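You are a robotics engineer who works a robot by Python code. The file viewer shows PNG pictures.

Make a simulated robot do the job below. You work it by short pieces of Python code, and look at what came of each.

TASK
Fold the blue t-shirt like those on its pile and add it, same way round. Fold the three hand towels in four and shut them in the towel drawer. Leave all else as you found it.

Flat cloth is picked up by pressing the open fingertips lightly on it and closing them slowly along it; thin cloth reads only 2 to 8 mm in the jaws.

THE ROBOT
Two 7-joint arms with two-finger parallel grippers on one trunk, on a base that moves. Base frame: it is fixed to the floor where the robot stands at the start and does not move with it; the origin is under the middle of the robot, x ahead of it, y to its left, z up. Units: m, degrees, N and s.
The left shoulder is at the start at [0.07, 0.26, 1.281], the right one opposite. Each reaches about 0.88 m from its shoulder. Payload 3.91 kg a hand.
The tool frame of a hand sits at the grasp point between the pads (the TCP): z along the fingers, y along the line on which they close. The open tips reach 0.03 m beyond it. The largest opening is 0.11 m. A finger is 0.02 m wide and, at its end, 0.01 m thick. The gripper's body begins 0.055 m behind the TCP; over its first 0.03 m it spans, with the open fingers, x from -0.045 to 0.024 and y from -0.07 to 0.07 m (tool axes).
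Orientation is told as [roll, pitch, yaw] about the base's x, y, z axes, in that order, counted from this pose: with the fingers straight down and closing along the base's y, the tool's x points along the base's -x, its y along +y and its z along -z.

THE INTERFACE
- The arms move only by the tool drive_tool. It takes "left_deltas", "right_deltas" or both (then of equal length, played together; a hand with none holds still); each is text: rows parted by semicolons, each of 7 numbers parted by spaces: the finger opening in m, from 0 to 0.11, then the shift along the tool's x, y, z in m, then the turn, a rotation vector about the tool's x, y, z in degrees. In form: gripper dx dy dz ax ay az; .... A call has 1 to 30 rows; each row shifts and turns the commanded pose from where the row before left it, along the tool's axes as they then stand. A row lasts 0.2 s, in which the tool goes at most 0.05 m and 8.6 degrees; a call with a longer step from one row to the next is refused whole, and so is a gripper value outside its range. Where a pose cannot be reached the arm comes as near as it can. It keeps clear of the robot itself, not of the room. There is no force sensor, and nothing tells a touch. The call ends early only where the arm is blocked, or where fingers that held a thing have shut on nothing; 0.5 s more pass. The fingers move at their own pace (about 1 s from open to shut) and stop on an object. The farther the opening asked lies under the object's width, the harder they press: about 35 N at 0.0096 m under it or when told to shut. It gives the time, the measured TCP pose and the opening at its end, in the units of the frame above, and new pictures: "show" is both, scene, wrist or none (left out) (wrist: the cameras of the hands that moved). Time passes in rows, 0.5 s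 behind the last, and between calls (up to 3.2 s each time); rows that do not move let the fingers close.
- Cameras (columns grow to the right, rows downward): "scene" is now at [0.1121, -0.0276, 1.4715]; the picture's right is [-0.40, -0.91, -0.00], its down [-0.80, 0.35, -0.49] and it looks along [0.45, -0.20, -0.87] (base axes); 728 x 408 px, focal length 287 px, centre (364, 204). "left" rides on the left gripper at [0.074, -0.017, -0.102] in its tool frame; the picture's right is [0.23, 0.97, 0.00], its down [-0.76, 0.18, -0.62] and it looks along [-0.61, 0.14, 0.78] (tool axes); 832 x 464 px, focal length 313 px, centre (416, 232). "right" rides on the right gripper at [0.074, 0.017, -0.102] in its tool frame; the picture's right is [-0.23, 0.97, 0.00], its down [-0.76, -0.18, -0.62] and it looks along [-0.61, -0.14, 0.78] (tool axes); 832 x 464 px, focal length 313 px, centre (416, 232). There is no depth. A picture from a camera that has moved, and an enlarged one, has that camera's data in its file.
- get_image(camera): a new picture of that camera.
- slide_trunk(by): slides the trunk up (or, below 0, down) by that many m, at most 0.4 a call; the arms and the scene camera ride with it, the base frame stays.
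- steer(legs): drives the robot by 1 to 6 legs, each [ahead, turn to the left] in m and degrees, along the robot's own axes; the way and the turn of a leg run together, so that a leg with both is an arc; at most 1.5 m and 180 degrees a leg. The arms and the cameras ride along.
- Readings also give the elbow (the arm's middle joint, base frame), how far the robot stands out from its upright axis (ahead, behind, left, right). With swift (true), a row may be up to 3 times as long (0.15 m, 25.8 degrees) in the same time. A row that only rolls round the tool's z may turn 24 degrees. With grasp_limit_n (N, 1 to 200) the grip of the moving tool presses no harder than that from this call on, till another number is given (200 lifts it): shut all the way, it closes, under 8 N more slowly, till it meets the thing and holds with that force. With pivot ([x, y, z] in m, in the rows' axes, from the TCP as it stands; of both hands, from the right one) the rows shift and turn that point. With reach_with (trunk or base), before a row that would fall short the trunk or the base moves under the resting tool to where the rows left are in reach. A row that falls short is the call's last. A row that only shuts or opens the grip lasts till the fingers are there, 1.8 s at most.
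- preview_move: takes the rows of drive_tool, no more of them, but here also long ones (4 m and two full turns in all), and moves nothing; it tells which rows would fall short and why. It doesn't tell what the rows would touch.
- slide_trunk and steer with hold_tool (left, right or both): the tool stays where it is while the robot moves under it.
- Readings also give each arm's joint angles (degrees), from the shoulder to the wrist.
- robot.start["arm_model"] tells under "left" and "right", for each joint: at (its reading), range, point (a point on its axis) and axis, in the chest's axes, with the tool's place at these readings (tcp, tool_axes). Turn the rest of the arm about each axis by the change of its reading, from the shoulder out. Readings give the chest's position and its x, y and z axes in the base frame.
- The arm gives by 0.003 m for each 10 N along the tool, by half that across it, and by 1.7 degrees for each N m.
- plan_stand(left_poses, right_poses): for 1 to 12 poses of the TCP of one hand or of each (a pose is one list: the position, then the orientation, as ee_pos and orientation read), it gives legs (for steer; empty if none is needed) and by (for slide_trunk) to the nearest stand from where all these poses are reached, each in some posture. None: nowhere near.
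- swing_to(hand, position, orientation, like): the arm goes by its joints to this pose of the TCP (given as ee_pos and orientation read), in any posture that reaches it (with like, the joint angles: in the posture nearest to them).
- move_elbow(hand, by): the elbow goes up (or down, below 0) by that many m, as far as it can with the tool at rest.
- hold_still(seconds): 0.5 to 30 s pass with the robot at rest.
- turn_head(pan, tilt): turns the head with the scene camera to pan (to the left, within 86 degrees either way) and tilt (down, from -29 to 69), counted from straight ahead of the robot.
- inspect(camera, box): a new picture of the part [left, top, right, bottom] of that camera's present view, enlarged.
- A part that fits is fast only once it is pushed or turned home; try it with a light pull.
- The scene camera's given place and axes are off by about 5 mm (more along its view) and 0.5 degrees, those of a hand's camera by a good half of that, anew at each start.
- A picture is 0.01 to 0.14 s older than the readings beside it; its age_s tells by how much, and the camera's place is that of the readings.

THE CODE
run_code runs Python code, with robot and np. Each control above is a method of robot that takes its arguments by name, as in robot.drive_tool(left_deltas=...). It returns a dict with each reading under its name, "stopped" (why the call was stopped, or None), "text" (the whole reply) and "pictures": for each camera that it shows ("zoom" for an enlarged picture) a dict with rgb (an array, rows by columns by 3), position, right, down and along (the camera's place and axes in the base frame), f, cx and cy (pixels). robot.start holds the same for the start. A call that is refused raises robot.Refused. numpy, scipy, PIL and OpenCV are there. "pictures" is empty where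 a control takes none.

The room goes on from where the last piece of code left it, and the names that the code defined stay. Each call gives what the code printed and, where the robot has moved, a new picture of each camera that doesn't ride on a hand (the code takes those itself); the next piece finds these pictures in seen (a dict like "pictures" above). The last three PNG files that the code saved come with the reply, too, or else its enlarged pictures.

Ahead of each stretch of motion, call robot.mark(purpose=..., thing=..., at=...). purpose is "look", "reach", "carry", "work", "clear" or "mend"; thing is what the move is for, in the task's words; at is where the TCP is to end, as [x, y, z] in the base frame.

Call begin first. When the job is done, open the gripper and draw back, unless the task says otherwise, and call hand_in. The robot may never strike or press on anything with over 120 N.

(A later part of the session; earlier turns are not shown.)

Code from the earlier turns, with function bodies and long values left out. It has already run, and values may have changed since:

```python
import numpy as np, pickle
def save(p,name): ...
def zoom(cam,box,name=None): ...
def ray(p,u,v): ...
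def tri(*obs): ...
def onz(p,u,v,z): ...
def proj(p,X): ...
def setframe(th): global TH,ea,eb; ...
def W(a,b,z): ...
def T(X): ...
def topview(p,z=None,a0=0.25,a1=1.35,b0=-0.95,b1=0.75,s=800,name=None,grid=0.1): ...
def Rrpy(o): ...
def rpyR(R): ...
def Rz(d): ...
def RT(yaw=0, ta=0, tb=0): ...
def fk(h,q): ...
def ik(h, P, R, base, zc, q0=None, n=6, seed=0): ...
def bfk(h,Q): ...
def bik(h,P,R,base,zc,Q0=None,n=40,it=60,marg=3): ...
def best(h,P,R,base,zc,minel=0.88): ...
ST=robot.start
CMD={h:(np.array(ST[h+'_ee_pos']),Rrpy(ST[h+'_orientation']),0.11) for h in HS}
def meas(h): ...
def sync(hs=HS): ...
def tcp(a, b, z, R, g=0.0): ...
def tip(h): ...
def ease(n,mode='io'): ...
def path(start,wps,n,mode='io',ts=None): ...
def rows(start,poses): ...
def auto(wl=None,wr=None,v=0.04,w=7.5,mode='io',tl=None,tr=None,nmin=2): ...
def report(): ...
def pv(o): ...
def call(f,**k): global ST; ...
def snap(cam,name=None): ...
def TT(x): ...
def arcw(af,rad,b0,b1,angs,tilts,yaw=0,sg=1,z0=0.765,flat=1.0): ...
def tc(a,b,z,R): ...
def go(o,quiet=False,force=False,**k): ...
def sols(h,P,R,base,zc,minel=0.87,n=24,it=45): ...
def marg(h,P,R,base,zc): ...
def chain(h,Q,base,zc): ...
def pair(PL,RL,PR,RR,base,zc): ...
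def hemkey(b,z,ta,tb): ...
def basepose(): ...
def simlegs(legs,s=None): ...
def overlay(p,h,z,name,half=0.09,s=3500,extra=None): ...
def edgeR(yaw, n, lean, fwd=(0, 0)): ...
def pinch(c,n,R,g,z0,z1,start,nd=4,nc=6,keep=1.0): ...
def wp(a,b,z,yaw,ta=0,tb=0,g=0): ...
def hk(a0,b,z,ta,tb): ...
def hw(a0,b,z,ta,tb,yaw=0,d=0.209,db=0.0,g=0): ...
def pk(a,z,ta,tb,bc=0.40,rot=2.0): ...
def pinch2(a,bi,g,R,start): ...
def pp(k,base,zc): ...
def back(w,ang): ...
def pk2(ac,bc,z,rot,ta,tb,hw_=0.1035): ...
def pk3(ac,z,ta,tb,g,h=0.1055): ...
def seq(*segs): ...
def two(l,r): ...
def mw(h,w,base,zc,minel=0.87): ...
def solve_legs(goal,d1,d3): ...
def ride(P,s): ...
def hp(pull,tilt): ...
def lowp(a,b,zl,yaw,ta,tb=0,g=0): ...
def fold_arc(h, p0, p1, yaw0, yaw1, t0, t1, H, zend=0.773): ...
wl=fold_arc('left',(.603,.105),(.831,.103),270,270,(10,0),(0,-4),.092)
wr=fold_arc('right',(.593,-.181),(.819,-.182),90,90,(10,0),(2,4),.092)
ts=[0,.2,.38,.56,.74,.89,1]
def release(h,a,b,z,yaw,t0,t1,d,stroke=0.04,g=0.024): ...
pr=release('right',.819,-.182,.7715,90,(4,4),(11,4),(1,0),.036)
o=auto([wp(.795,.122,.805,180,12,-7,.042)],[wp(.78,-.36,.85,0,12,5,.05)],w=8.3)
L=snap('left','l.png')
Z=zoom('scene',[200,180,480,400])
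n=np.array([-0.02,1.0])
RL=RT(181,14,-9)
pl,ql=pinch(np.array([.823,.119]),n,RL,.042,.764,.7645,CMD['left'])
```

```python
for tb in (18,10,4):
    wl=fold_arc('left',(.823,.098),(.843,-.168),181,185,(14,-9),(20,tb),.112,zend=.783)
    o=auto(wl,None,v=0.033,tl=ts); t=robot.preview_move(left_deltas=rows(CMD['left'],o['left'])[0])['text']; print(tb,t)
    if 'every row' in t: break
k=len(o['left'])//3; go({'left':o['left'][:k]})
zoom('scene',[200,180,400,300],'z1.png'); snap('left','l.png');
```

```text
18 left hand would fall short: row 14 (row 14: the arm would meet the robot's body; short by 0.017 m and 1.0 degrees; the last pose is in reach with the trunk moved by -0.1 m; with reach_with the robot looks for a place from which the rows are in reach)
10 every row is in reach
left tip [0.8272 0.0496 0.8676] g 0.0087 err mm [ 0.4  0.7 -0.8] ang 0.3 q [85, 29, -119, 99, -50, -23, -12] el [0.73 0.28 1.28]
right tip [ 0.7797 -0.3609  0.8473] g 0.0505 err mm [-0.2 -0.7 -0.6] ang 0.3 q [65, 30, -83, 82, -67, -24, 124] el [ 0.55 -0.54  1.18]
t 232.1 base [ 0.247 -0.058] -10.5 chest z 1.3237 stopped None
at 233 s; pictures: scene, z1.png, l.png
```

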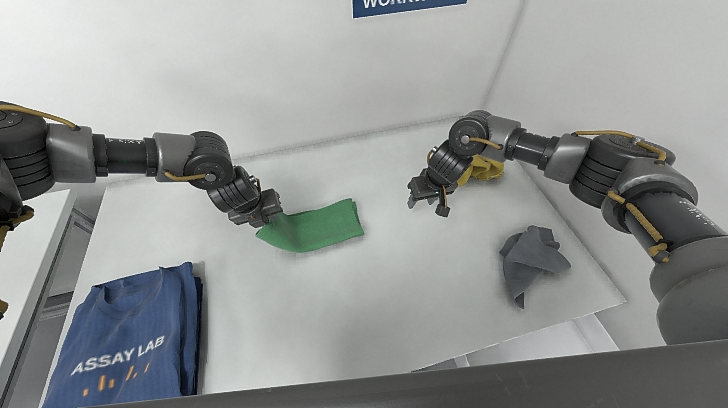

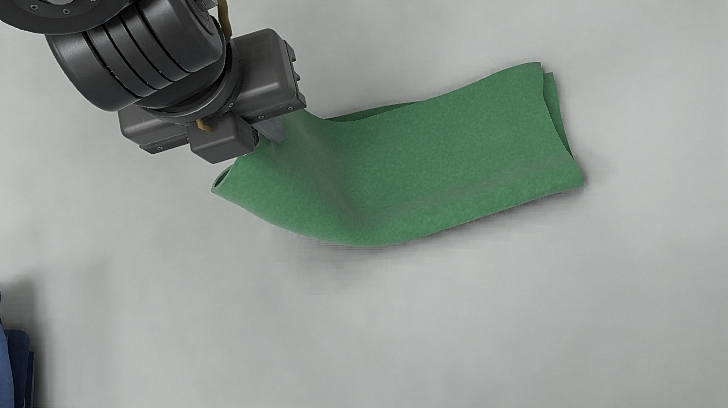

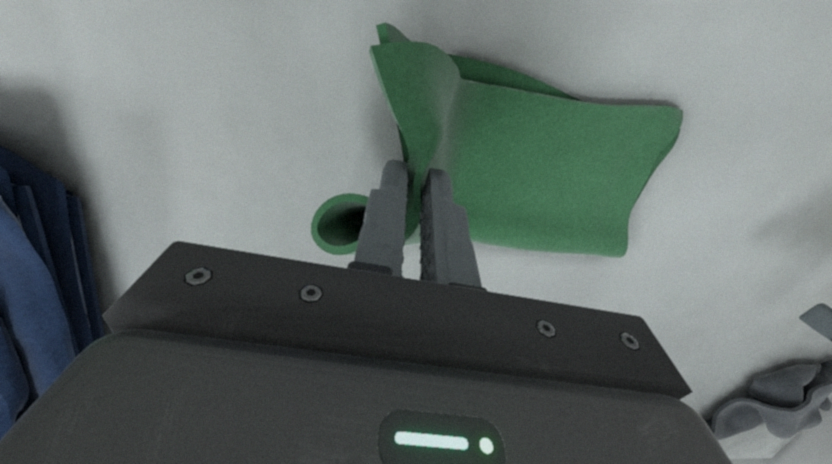

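```python
go({'left':o['left'][k:]})
zoom('scene',[280,170,420,260],'z1.png'); snap('left','l.png'); snap('right','r.png');
```

```text
left tip [ 0.843  -0.1668  0.7805] g 0.0087 err mm [0.  1.2 1.1] ang 0.2 q [50, -12, -60, 37, -45, -70, -70] el [0.63 0.03 1.1 ]
right tip [ 0.7796 -0.3611  0.8474] g 0.0505 err mm [-0.3 -0.9 -0.5] ang 0.3 q [65, 30, -83, 82, -67, -24, 124] el [ 0.55 -0.54  1.18]
t 236.8 base [ 0.247 -0.058] -10.5 chest z 1.3236 stopped None
at 237 s; pictures: scene, z1.png, l.png, r.png
```

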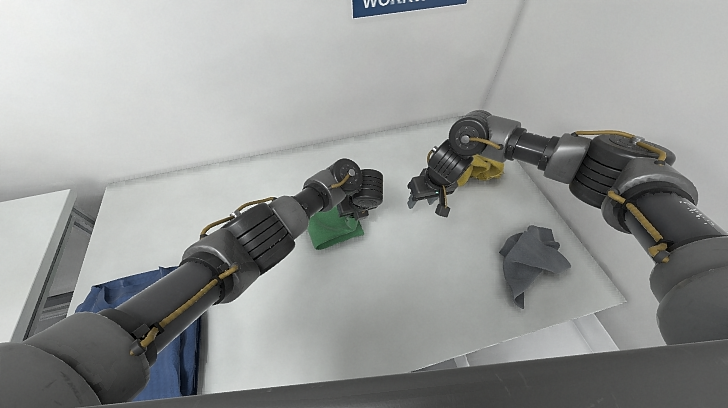

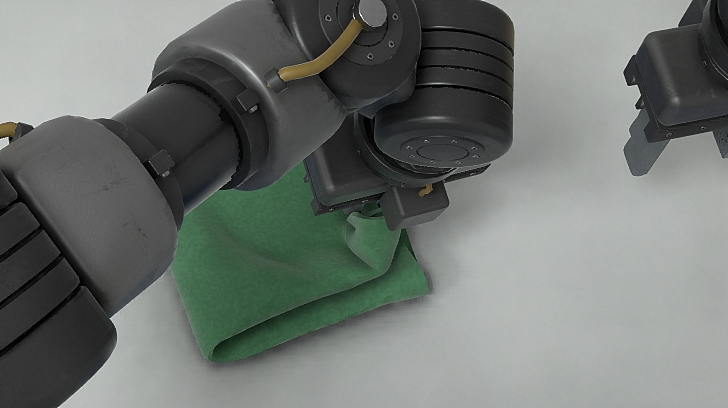

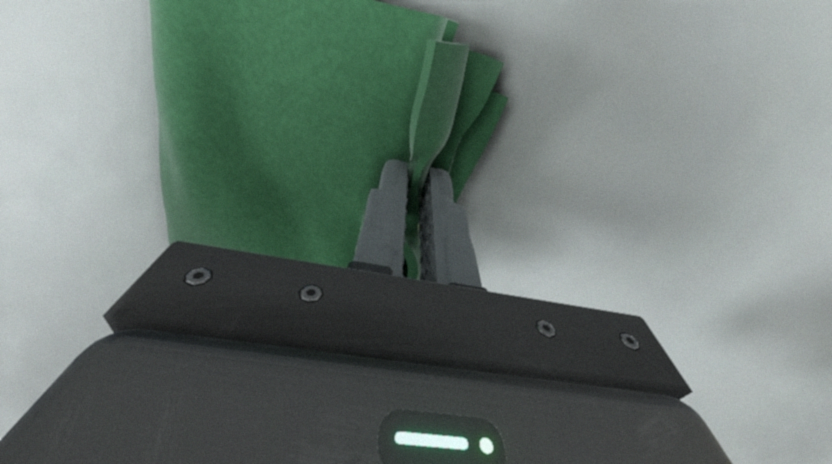

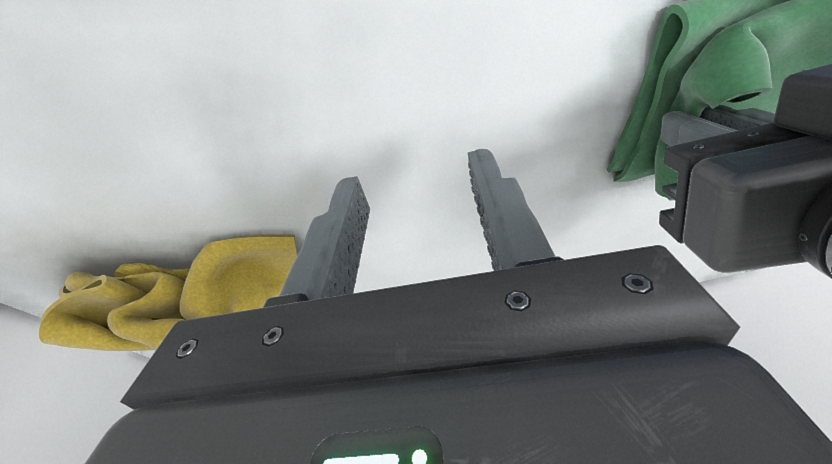

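```python
pl=path(CMD['left'],[wp(.833,-.17,.786,185,20,8)],2)
pl+=path(pl[-1],[wp(.832,-.184,.787,185,21,3,.028)],3,'lin')
pl+=path(pl[-1],[wp(.828,-.222,.787,185,22,-5,.028),wp(.825,-.21,.83,185,22,-6,.035),wp(.78,0.0,.87,185,15,-5,.04)],12,ts=[0,.28,.5,1])
robot.mark(purpose='clear',thing='the green hand towel (folded in four)',at=pl[-1][0].round(3).tolist())
go({'left':pl})
Z=zoom('scene',[280,170,420,260],'z1.png'); topview(Z,z=0.772,a0=0.72,a1=0.97,b0=-0.3,b1=0.02,s=2500,name='t0.png',grid=0.05); R=snap('right','r.png')
```

```text
left tip [0.7799 0.0011 0.8677] g 0.0384 err mm [-0.1  1.1  0.2] ang 0.2 q [12, -9, -1, 106, -30, -104, -134] el [0.46 0.11 0.96]
right tip [ 0.7794 -0.3606  0.8475] g 0.0505 err mm [-0.5 -0.5 -0.4] ang 0.3 q [65, 30, -83, 82, -67, -24, 124] el [ 0.55 -0.54  1.18]
t 241.8 base [ 0.247 -0.058] -10.5 chest z 1.3246 stopped None
at 242 s; pictures: scene, z1.png, t0.png, r.png
```

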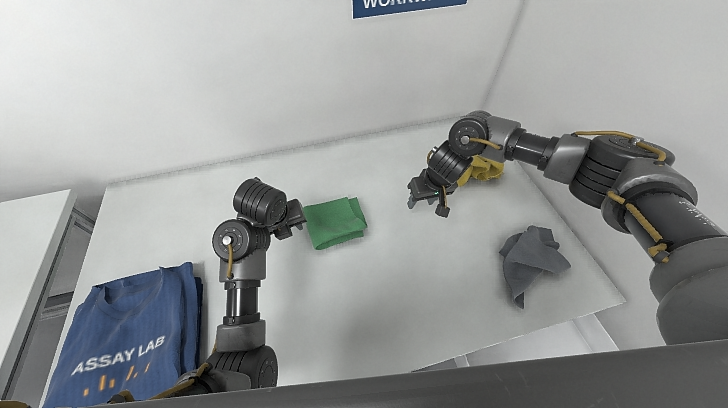

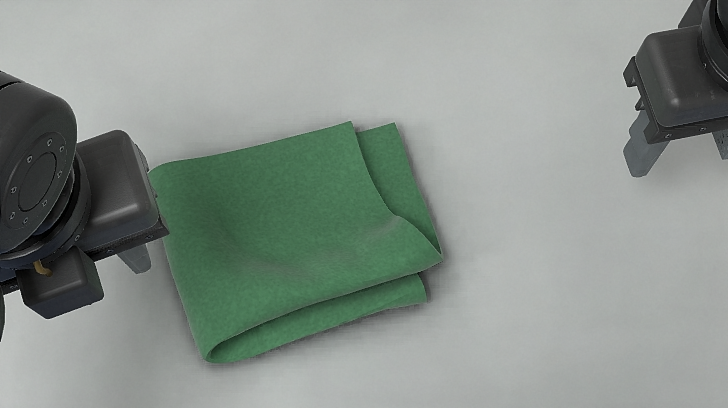

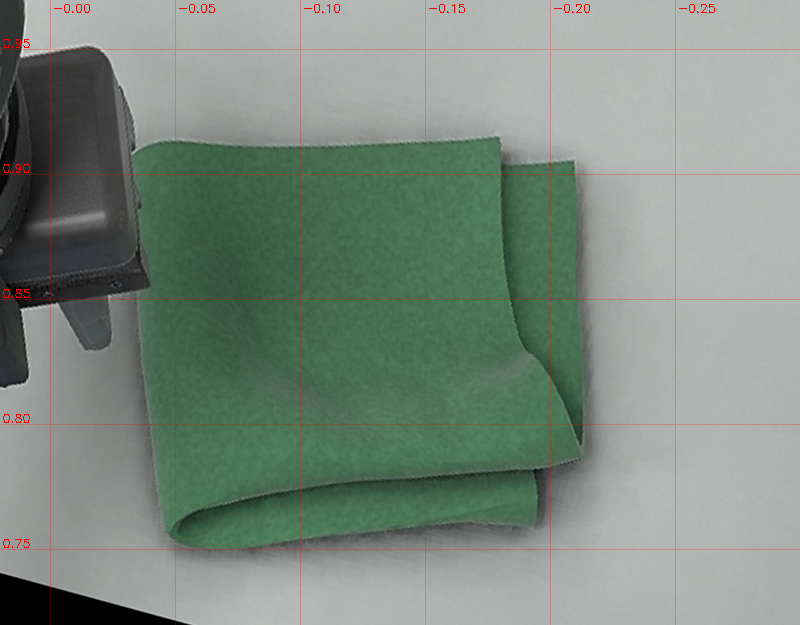

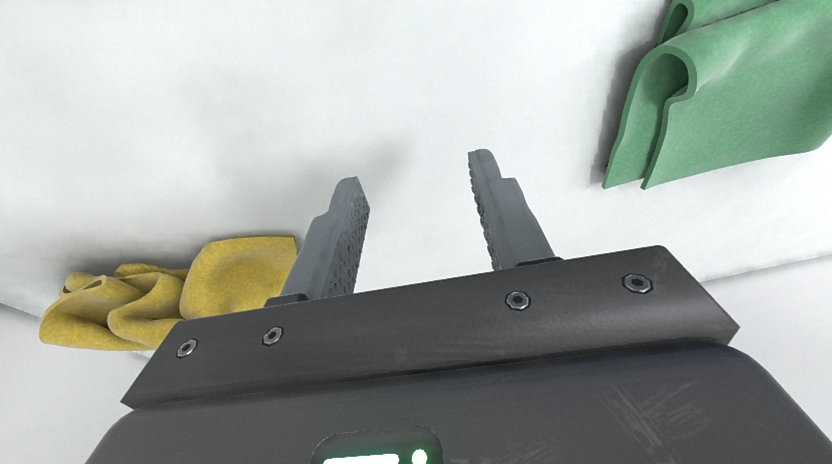

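```python
def packet_pinch(h,a,bi,g,yaw,ta,start,side=-1):
    # inner finger face at b=bi, outer finger on the table on the given side (-1: toward -b)
    def k(gg,lean,z,bb=None): return wp(a,(bi+side*gg/2) if bb is None else bb,z+0.01*np.sin(np.radians(ta)),yaw,ta,-side*lean,gg)
    p=auto(**{('wl' if h=='left' else 'wr'):[k(g,12,.805),k(g,14,.759+(g/2+.003)*.242)]},v=0.035)[h]
    q=path(p[-1],[k(.04,18,.766)],3,'lin'); q+=path(q[-1],[k(.02,26,.7655)],3,'lin'); q+=path(q[-1],[k(0,27,.7655,bi+side*.007)],2,'lin')
    return p,q+[q[-1]]
pr,qr=packet_pinch('right',.85,-.157,.064,0,6,CMD['right'])
pv({'right':pr+qr})
robot.mark(purpose='reach',thing='the folded green hand towel',at=pr[-1][0].round(3).tolist())
go({'right':pr}); zoom('right',[220,40,620,265],'z1.png');
```

```text
every row is in reach
left tip [0.7791 0.0018 0.868 ] g 0.0384 err mm [-0.9  1.8  0.5] ang 0.2 q [12, -9, -2, 106, -30, -104, -134] el [0.46 0.11 0.97]
right tip [ 0.8486 -0.1897  0.7696] g 0.0635 err mm [-1.3 -0.5  2.1] ang 0.6 q [64, -12, -97, 13, -56, 8, 106] el [ 0.61 -0.28  1.16]
t 244.5 base [ 0.247 -0.058] -10.5 chest z 1.3253 stopped None
at 245 s; pictures: scene, z1.png
```

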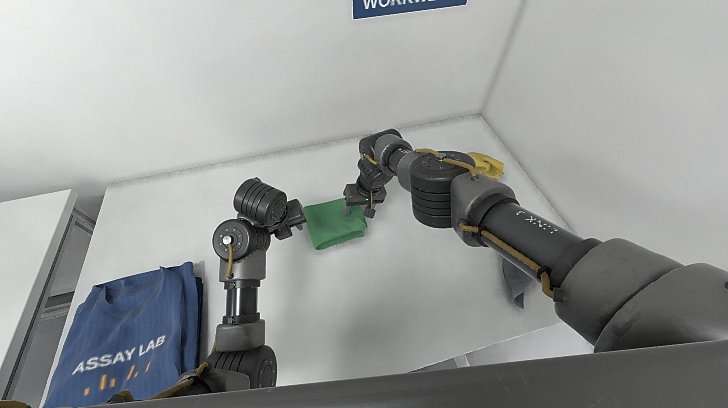

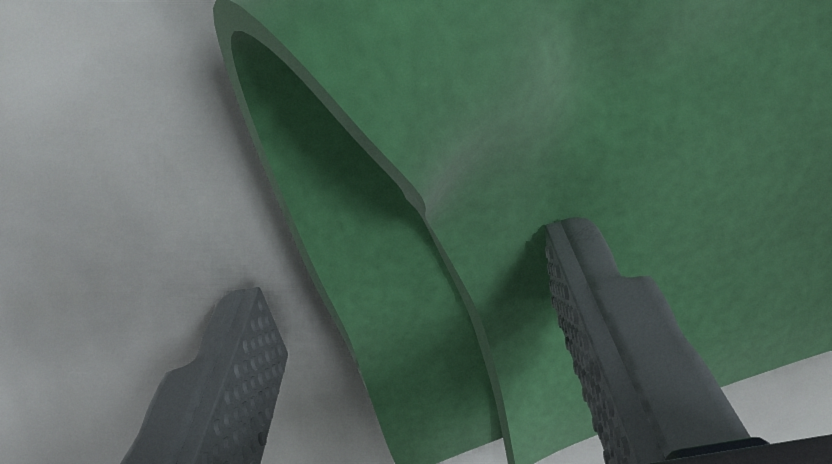

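```python
robot.mark(purpose='carry',thing='the folded green hand towel (to the towel drawer)',at=W(.3,-.51,.68).round(3).tolist())
ok=go({'right':qr}); zoom('right',[220,40,620,265],'z1.png')
if ok:
    go({'right':path(CMD['right'],[wp(.845,-.17,.815,0,6,25)],4,'i')}); zoom('right',[220,40,620,265],'z2.png'); zoom('scene',[280,160,420,260],'z3.png')
```

```text
left tip [0.7795 0.0013 0.8683] g 0.0384 err mm [-0.6  1.2  0.8] ang 0.3 q [12, -9, -2, 106, -30, -104, -134] el [0.46 0.11 0.96]
right tip [ 0.851  -0.1644  0.7682] g 0.0095 err mm [ 1.  -0.6  2.6] ang 0.3 q [63, -7, -108, 20, -44, 26, 116] el [ 0.61 -0.31  1.15]
t 246.7 base [ 0.247 -0.058] -10.5 chest z 1.3248 stopped None
left tip [0.7802 0.0014 0.8677] g 0.0384 err mm [0.2 1.3 0.2] ang 0.2 q [12, -9, -2, 106, -30, -104, -134] el [0.46 0.11 0.96]
right tip [ 0.8453 -0.1703  0.8136] g 0.0087 err mm [ 0.4 -0.2 -0.4] ang 0.5 q [67, 3, -95, 43, -52, 8, 118] el [ 0.61 -0.38  1.17]
t 247.9 base [ 0.247 -0.058] -10.5 chest z 1.3247 stopped None
at 248 s; pictures: scene, z1.png, z2.png, z3.png
```

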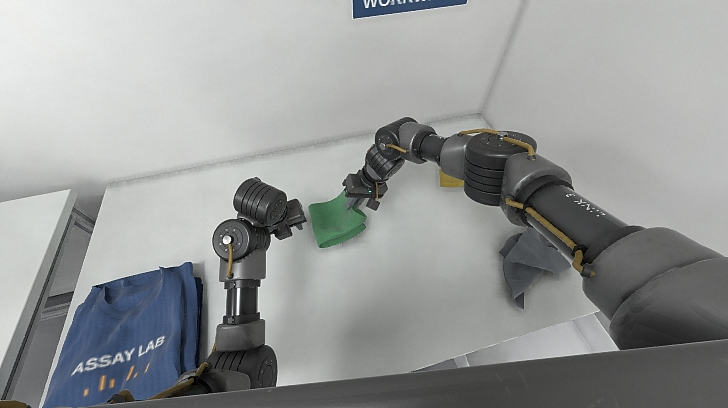

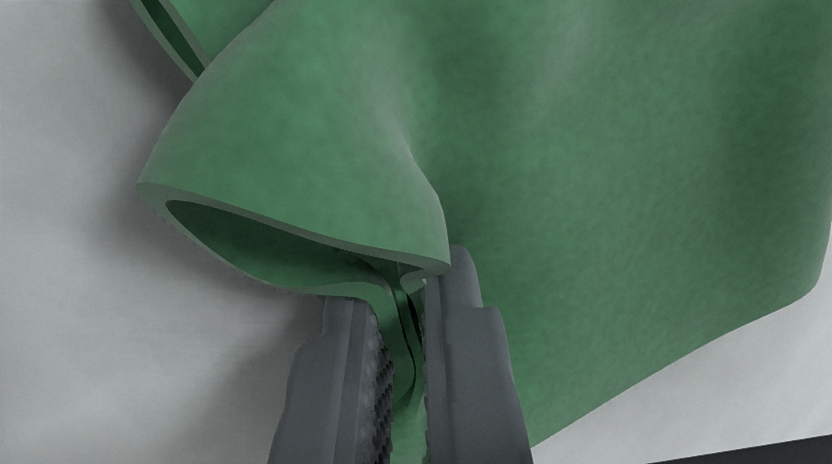

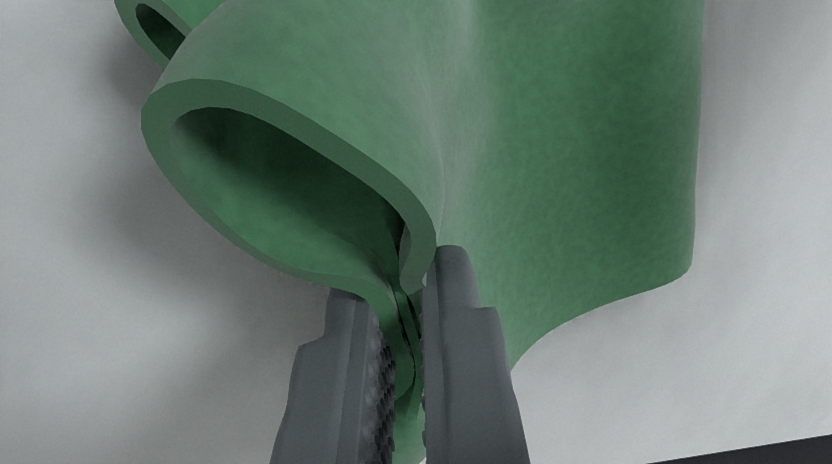

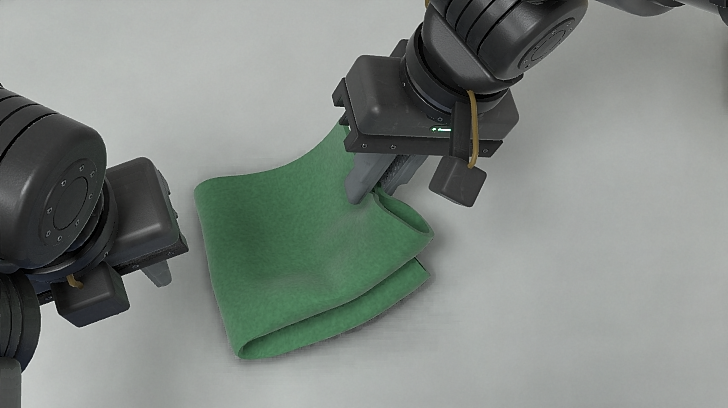

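```python
report()
p=snap('right','r.png'); q=snap('left','l.png'); s=snap('scene','s.png')
```

```text
left tip [0.7802 0.0014 0.8677] g 0.0384 err mm [0.2 1.3 0.2] ang 0.2 q [12, -9, -2, 106, -30, -104, -134] el [0.46 0.11 0.96]
right tip [ 0.8453 -0.1703  0.8136] g 0.0087 err mm [ 0.4 -0.2 -0.4] ang 0.5 q [67, 3, -95, 43, -52, 8, 118] el [ 0.61 -0.38  1.17]
t 247.9 base [ 0.247 -0.058] -10.5 chest z 1.3247 stopped None
at 248 s; pictures: r.png, l.png, s.png
```

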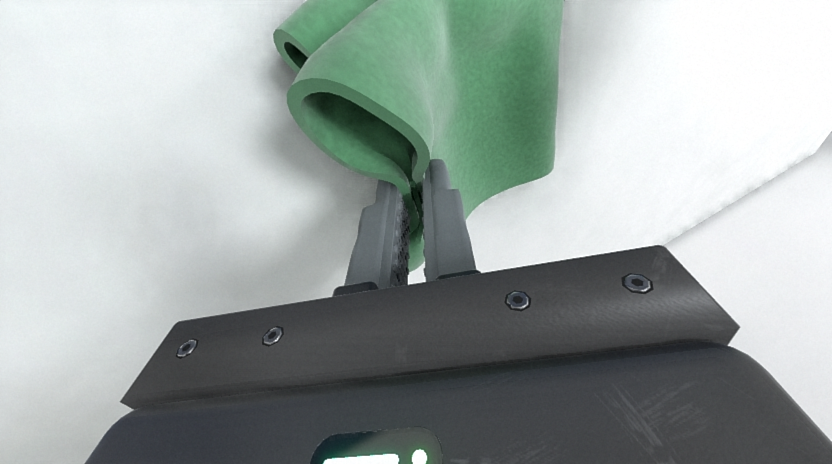

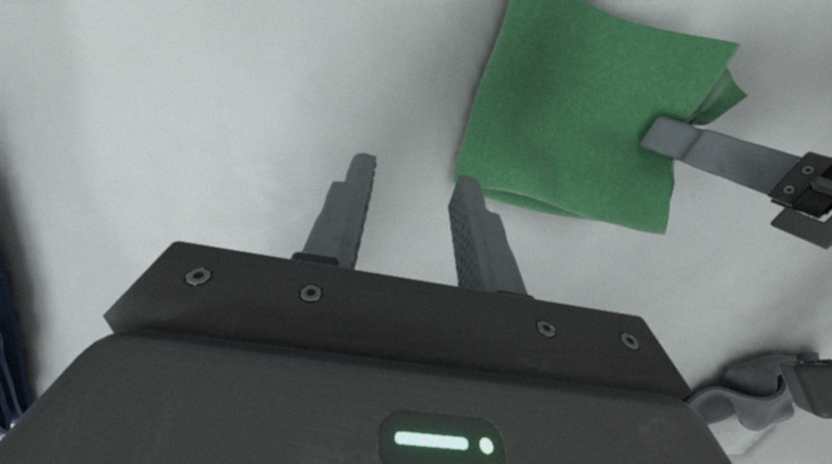

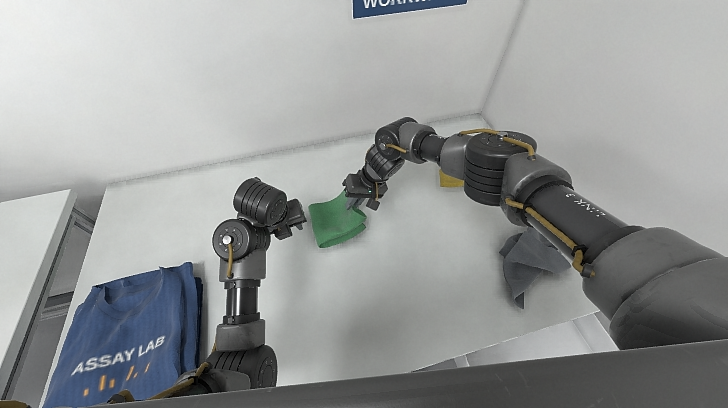

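```python
B=basepose(); print(B); zc=ST['chest position'][2]; print(zc, ST['trunk travel left (down, up)'])
for (a,b,z) in [(0.83,-0.15,0.92),(0.6,-0.3,0.93),(0.45,-0.40,0.93),(0.33,-0.42,0.92),(0.27,-0.42,0.88),(0.27,-0.40,0.80),(0.27,-0.42,0.74),(0.27,-0.5,0.66)]:
    print((a,b,z),[ (yaw,ta,tb,mw('right',wp(a,b,z,yaw,ta,tb),B,zc,0.8)) for yaw,ta,tb in [(0,0,0),(0,0,25),(0,15,25),(0,30,0),(0,-15,0),(0,0,-20)]])
```

```text
[  0.24722676  -0.05823899 -10.5       ]
1.3247 [-0.834, 0.106]
(0.83, -0.15, 0.92) [(0, 0, 0, 9), (0, 0, 25, 27), (0, 15, 25, 35), (0, 30, 0, 20), (0, -15, 0, -1), (0, 0, -20, 3)]
(0.6, -0.3, 0.93) [(0, 0, 0, -1), (0, 0, 25, 13), (0, 15, 25, 13), (0, 30, 0, 4), (0, -15, 0, 22), (0, 0, -20, 5)]
(0.45, -0.4, 0.93) [(0, 0, 0, -1), (0, 0, 25, 3), (0, 15, 25, -1), (0, 30, 0, -1), (0, -15, 0, -1), (0, 0, -20, -1)]
(0.33, -0.42, 0.92) [(0, 0, 0, -1), (0, 0, 25, -1), (0, 15, 25, -1), (0, 30, 0, -1), (0, -15, 0, -1), (0, 0, -20, -1)]
(0.27, -0.42, 0.88) [(0, 0, 0, -1), (0, 0, 25, 5), (0, 15, 25, 7), (0, 30, 0, -1), (0, -15, 0, -1), (0, 0, -20, -1)]
(0.27, -0.4, 0.8) [(0, 0, 0, 6), (0, 0, 25, 16), (0, 15, 25, 18), (0, 30, 0, 15), (0, -15, 0, 8), (0, 0, -20, 7)]
(0.27, -0.42, 0.74) [(0, 0, 0, 19), (0, 0, 25, 29), (0, 15, 25, 31), (0, 30, 0, 26), (0, -15, 0, 17), (0, 0, -20, 19)]
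(0.27, -0.5, 0.66) [(0, 0, 0, 40), (0, 0, 25, 51), (0, 15, 25, 49), (0, 30, 0, 35), (0, -15, 0, 29), (0, 0, -20, 38)]
at 248 s; pictures: none, as the robot has not moved
```

```python
for (a,b,z) in [(0.83,-0.16,0.915),(0.62,-0.33,0.925),(0.44,-0.44,0.925),(0.30,-0.47,0.915),(0.26,-0.46,0.84),(0.26,-0.42,0.77),(0.26,-0.42,0.74),(0.26,-0.5,0.66)]:
    print((a,b,z),[ (yaw,ta,tb,mw('right',wp(a,b,z,yaw,ta,tb),B,zc,0.8)) for yaw,ta,tb in [(0,0,35),(0,0,45),(0,0,55),(0,-10,45)]])
o=auto(wr=[wp(.84,-.17,.90,0,5,30),wp(.64,-.31,.93,0,0,40),wp(.44,-.44,.93,0,0,45),wp(.29,-.47,.92,0,0,45),wp(.26,-.45,.84,0,0,38)],v=.04)
print(len(o['right']))
pv({'right':o['right'][:30]})
```

```text
(0.83, -0.16, 0.915) [(0, 0, 35, 32), (0, 0, 45, 30), (0, 0, 55, 33), (0, -10, 45, 25)]
(0.62, -0.33, 0.925) [(0, 0, 35, 16), (0, 0, 45, 21), (0, 0, 55, 26), (0, -10, 45, 19)]
(0.44, -0.44, 0.925) [(0, 0, 35, 17), (0, 0, 45, 25), (0, 0, 55, 25), (0, -10, 45, 8)]
(0.3, -0.47, 0.915) [(0, 0, 35, 14), (0, 0, 45, 22), (0, 0, 55, 30), (0, -10, 45, 23)]
(0.26, -0.46, 0.84) [(0, 0, 35, 23), (0, 0, 45, 31), (0, 0, 55, 40), (0, -10, 45, 33)]
(0.26, -0.42, 0.77) [(0, 0, 35, 31), (0, 0, 45, 39), (0, 0, 55, 47), (0, -10, 45, 40)]
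(0.26, -0.42, 0.74) [(0, 0, 35, 37), (0, 0, 45, 45), (0, 0, 55, 47), (0, -10, 45, 46)]
(0.26, -0.5, 0.66) [(0, 0, 35, 54), (0, 0, 45, 51), (0, 0, 55, 47), (0, -10, 45, 39)]
33
every row is in reach
at 248 s; pictures: scene
```

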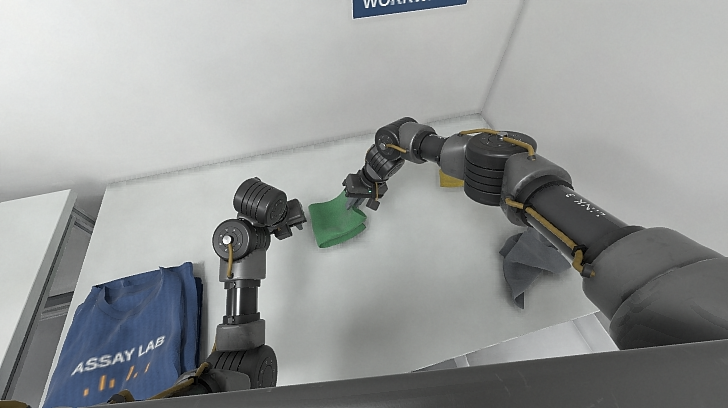

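```python
robot.mark(purpose='carry',thing='green hand towel',at=W(.26,-.5,.67).tolist())
o=auto(wr=[wp(.835,-.165,.865,0,5,28),wp(.79,-.19,.92,0,3,34)],v=.03)
go(o)
p=snap('right','r.png'); q=snap('left','l.png')
```

```text
left tip [0.7804 0.0015 0.8675] g 0.0384 err mm [0.4 1.4 0. ] ang 0.2 q [12, -9, -2, 106, -30, -104, -134] el [0.46 0.11 0.96]
right tip [ 0.7902 -0.1901  0.9184] g 0.0087 err mm [ 0.3 -0.  -1. ] ang 0.4 q [68, 21, -81, 76, -61, 4, 129] el [ 0.59 -0.49  1.2 ]
t 249.8 base [ 0.247 -0.058] -10.5 chest z 1.3247 stopped None
at 251 s; pictures: scene, r.png, l.png
```

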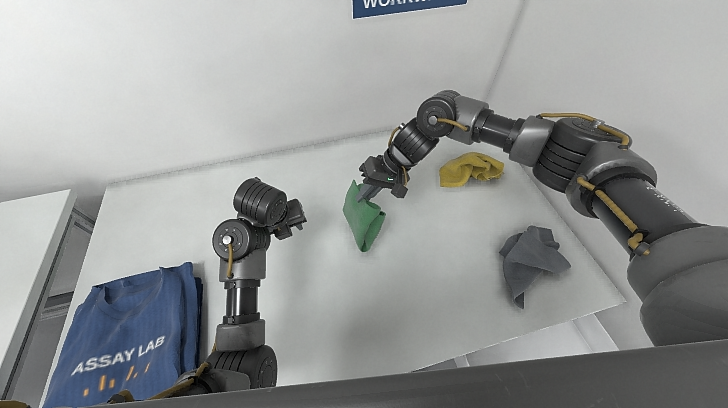

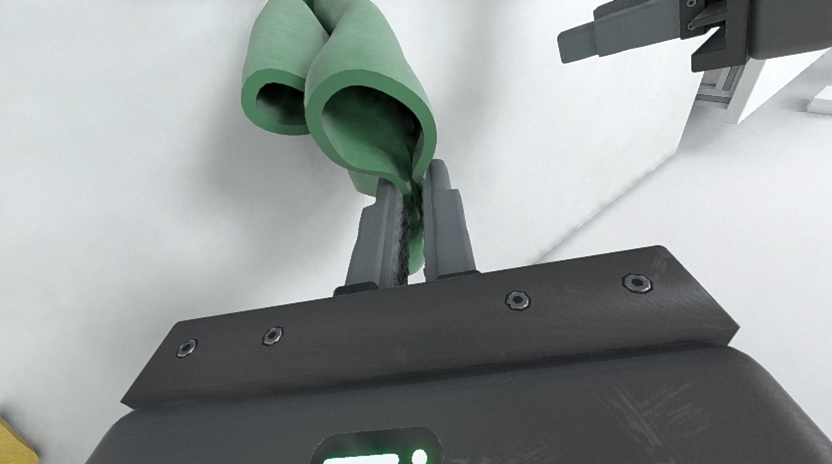

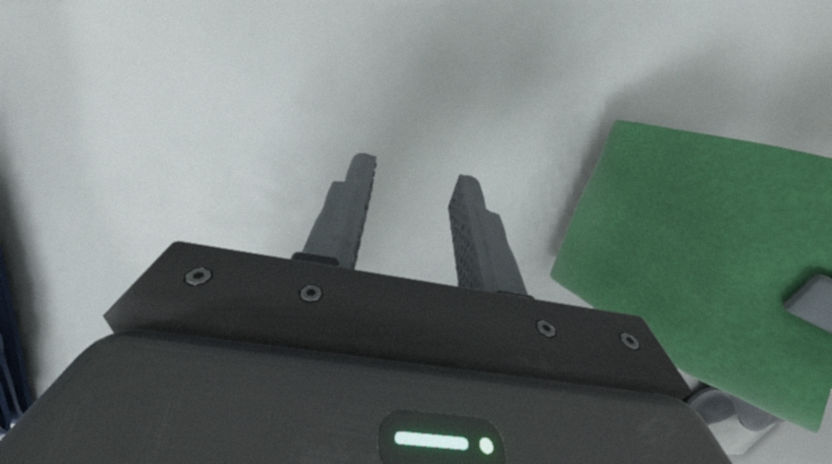

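```python
z1=zoom('scene',[315,150,435,270],'z1.png')
```

```text
at 251 s; pictures: z1.png
```

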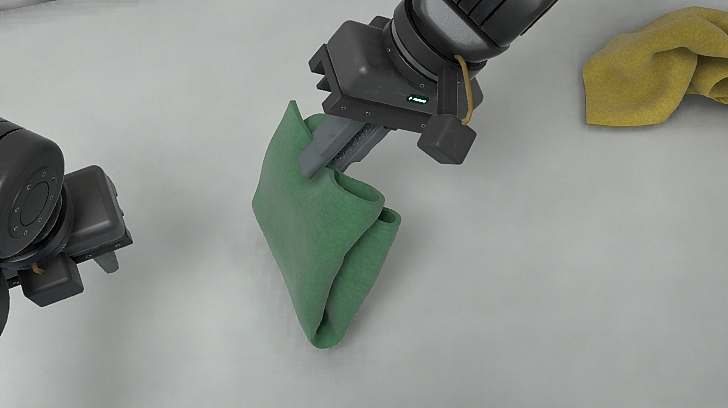

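```python
o=auto(wr=[wp(.64,-.31,.945,0,0,40),wp(.44,-.44,.945,0,0,45),wp(.29,-.47,.93,0,0,45),wp(.255,-.46,.84,0,0,36)],v=.04)
print(len(o['right']))
go(o)
p=snap('right','r.png')
```

```text
25
left tip [0.78   0.0011 0.8676] g 0.0384 err mm [0.  1.  0.1] ang 0.2 q [12, -9, -2, 106, -30, -104, -134] el [0.46 0.11 0.96]
right tip [ 0.2537 -0.4593  0.842 ] g 0.0084 err mm [-1.2  0.5  1.9] ang 0.5 q [24, 92, -104, 120, -15, 8, 86] el [ 0.2 -0.7  1.3]
t 256.5 base [ 0.247 -0.058] -10.5 chest z 1.3251 stopped None
at 257 s; pictures: scene, r.png
```

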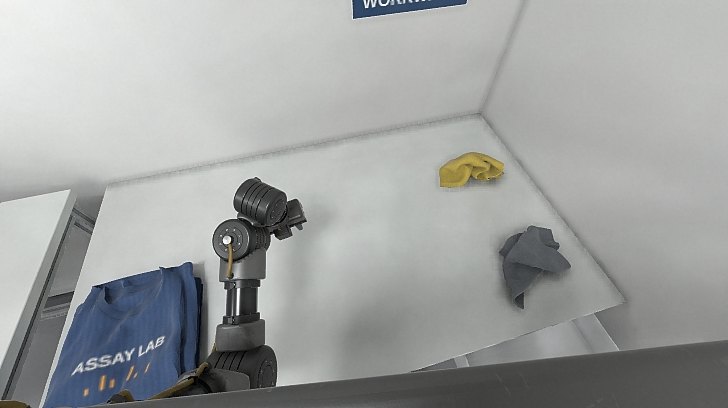

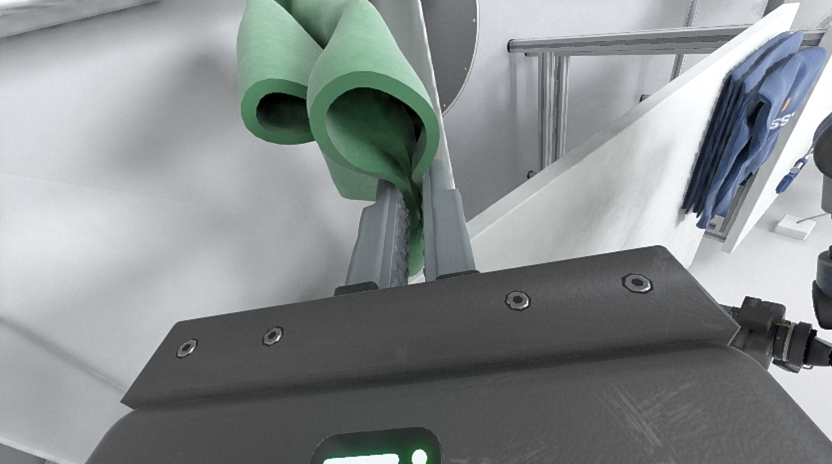

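```python
im=topview(p,z=0.632,a0=0.05,a1=0.75,b0=-0.85,b1=-0.2,s=1200,name='tv.png',grid=0.05)
ZG3=zoom('scene',[475,215,595,320],'zg.png'); ZY3=zoom('scene',[425,135,525,205],'zy.png')
print(T(p['position']))
for uv in [(335,197),(372,199),(420,10),(440,110)]:
    print(uv,[T(onz(p,*uv,z)).round(3) for z in (0.69,0.72)])
```

```text
[ 0.17956115 -0.52435522  0.9593    ]
(335, 197) [array([ 0.314, -0.465,  0.69 ]), array([ 0.299, -0.472,  0.72 ])]
(372, 199) [array([ 0.336, -0.431,  0.69 ]), array([ 0.319, -0.442,  0.72 ])]
(420, 10) [array([ 0.197, -0.328,  0.69 ]), array([ 0.195, -0.35 ,  0.72 ])]
(440, 110) [array([ 0.285, -0.327,  0.69 ]), array([ 0.273, -0.349,  0.72 ])]
at 257 s; pictures: tv.png, zg.png, zy.png
```

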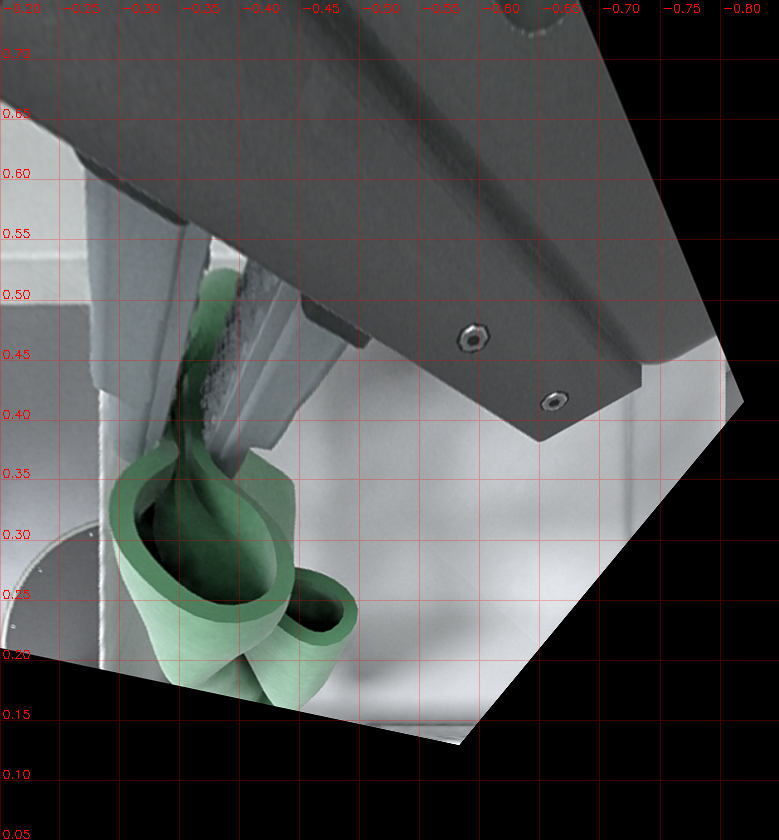

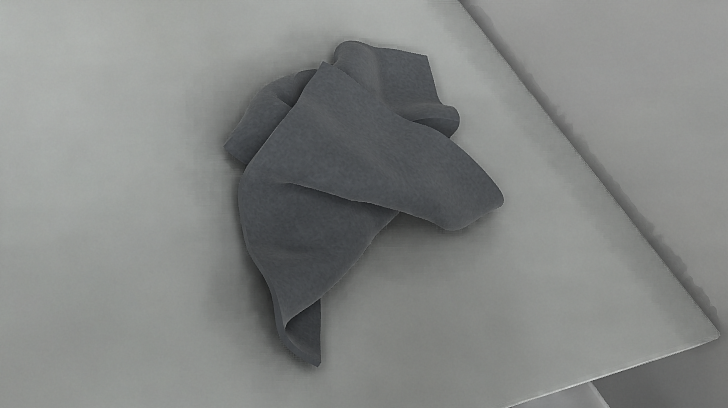

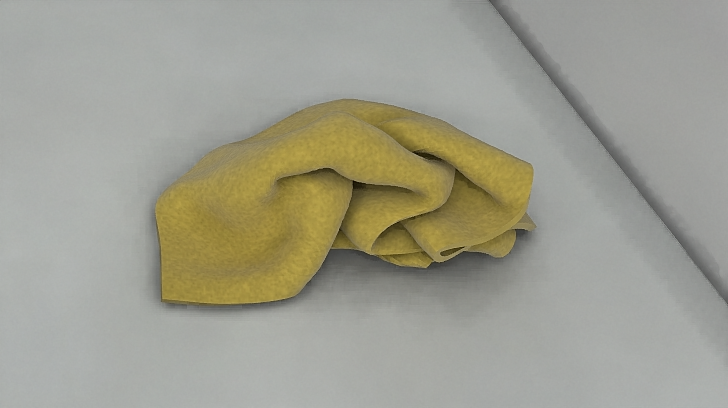

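```python
ws=[wp(.262,-.405,.79,0,0,33),wp(.262,-.415,.765,0,0,32),wp(.262,-.455,.735,0,0,32),wp(.262,-.495,.70,0,0,32),wp(.262,-.518,.668,0,0,32)]
o=auto(wr=ws,v=.025); print(len(o['right']))
go(o)
p=snap('right','r.png')
im=topview(p,z=0.645,a0=0.05,a1=0.75,b0=-0.85,b1=-0.2,s=1200,name='tv.png',grid=0.05)
```

```text
14
left tip [0.7801 0.0012 0.8676] g 0.0384 err mm [0.1 1.1 0.1] ang 0.2 q [12, -9, -1, 106, -30, -104, -134] el [0.46 0.11 0.96]
right tip [ 0.2601 -0.5177  0.6699] g 0.0084 err mm [-1.8  0.3  2. ] ang 0.3 q [18, 69, -107, 83, -4, 19, 86] el [ 0.25 -0.67  1.16]
t 260.6 base [ 0.247 -0.058] -10.5 chest z 1.3235 stopped None
at 261 s; pictures: scene, r.png, tv.png
```

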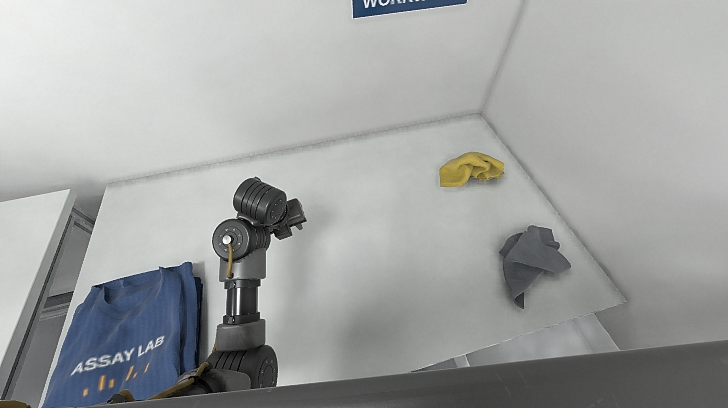

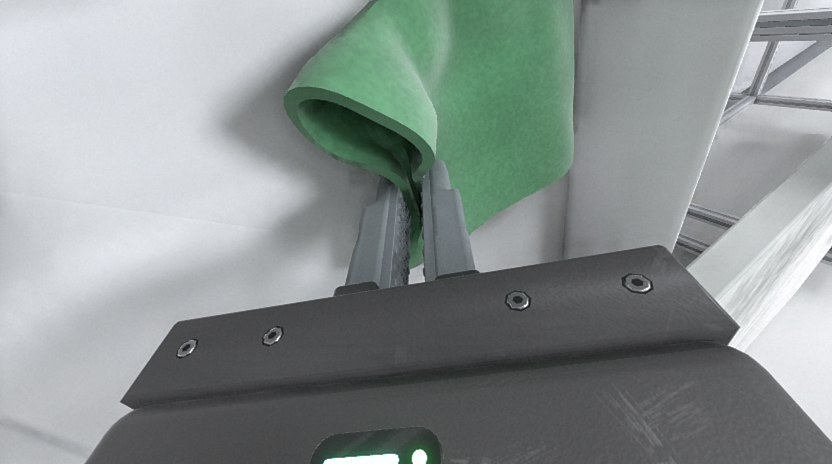

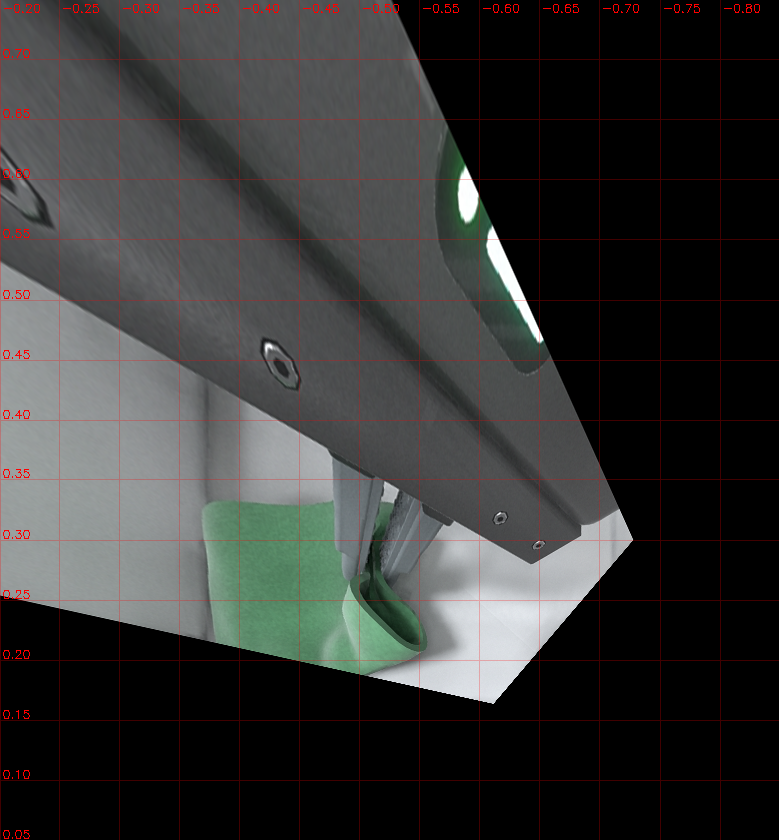

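```python
P=path(CMD['right'],[wp(.262,-.521,.652,0,0,30)],2,'lin')
CMDs=dict(CMD); CMD['right']=P[-1]
P2=release('right',.262,-.521,.653,0,(0,28),(0,20),(0,-1),stroke=0.045,g=0.026)
CMD.update(CMDs)
go({'right':P},quiet=True)
robot.mark(purpose='clear',thing='green hand towel',at=W(.27,-.57,.80).tolist())
P2+=path(P2[-1],[wp(.265,-.575,.80,0,0,18,g=.04)],5,'o')
print(rows(CMD['right'],P2)[1])
go({'right':P2})
p=snap('right','r.png')
im=topview(p,z=0.65,a0=0.05,a1=0.75,b0=-0.85,b1=-0.2,s=1200,name='tv.png',grid=0.05)
```

```text
[np.float64(0.02985644430538745), np.float64(3.1515151515151523)]
left tip [0.7801 0.0013 0.8675] g 0.0384 err mm [0.1 1.2 0. ] ang 0.2 q [12, -9, -2, 106, -30, -104, -134] el [0.46 0.11 0.96]
right tip [ 0.264  -0.5745  0.8019] g 0.0391 err mm [-0.7  0.6  2. ] ang 0.5 q [27, 92, -103, 111, -17, -1, 85] el [ 0.2  -0.7   1.31]
t 264.7 base [ 0.247 -0.058] -10.5 chest z 1.3242 stopped None
at 265 s; pictures: scene, r.png, tv.png
```

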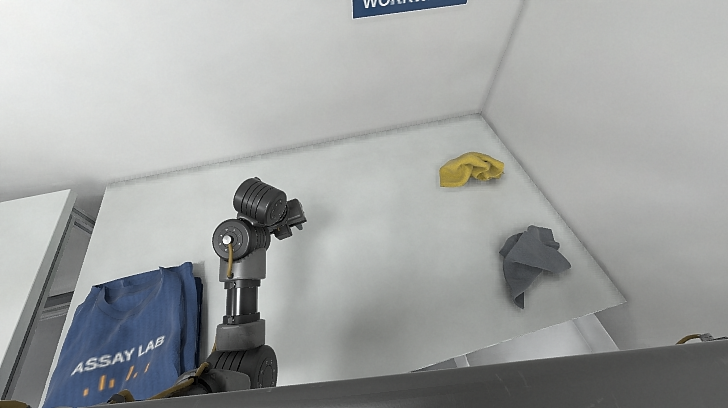

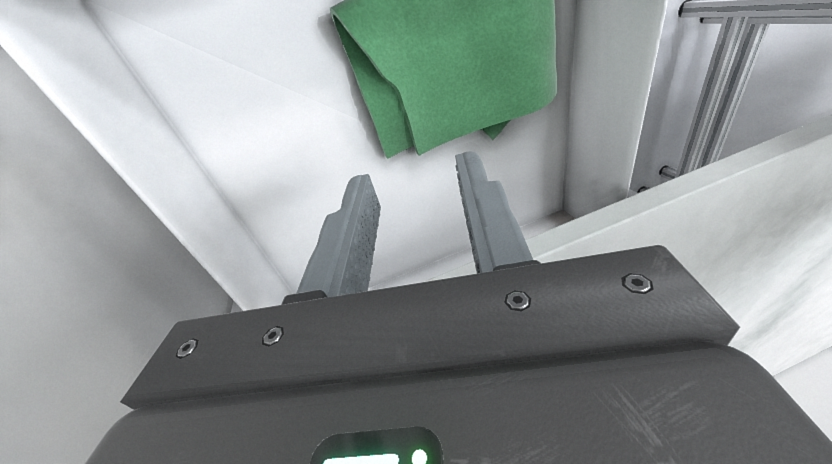

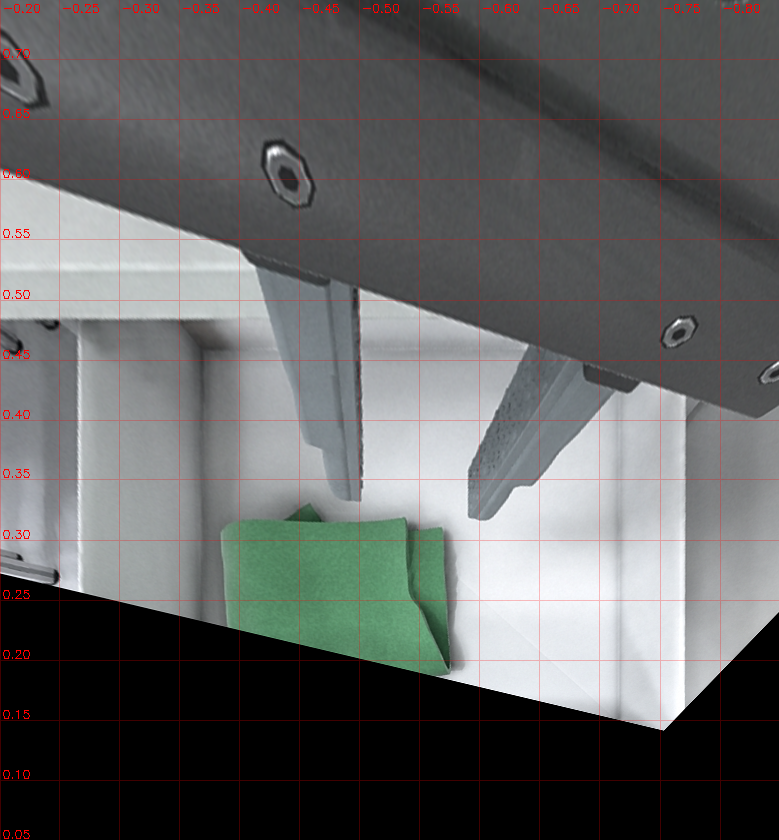

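```python
z1=zoom('right',[310,0,600,170],'z1.png'); z2=zoom('right',[320,0,440,170],'z2.png'); z3=zoom('right',[440,70,580,150],'z3.png'); print(T(z1['position']))
PG1=p
```

```text
[ 0.1904602  -0.59892935  0.9333    ]
at 265 s; pictures: z1.png, z2.png, z3.png
```

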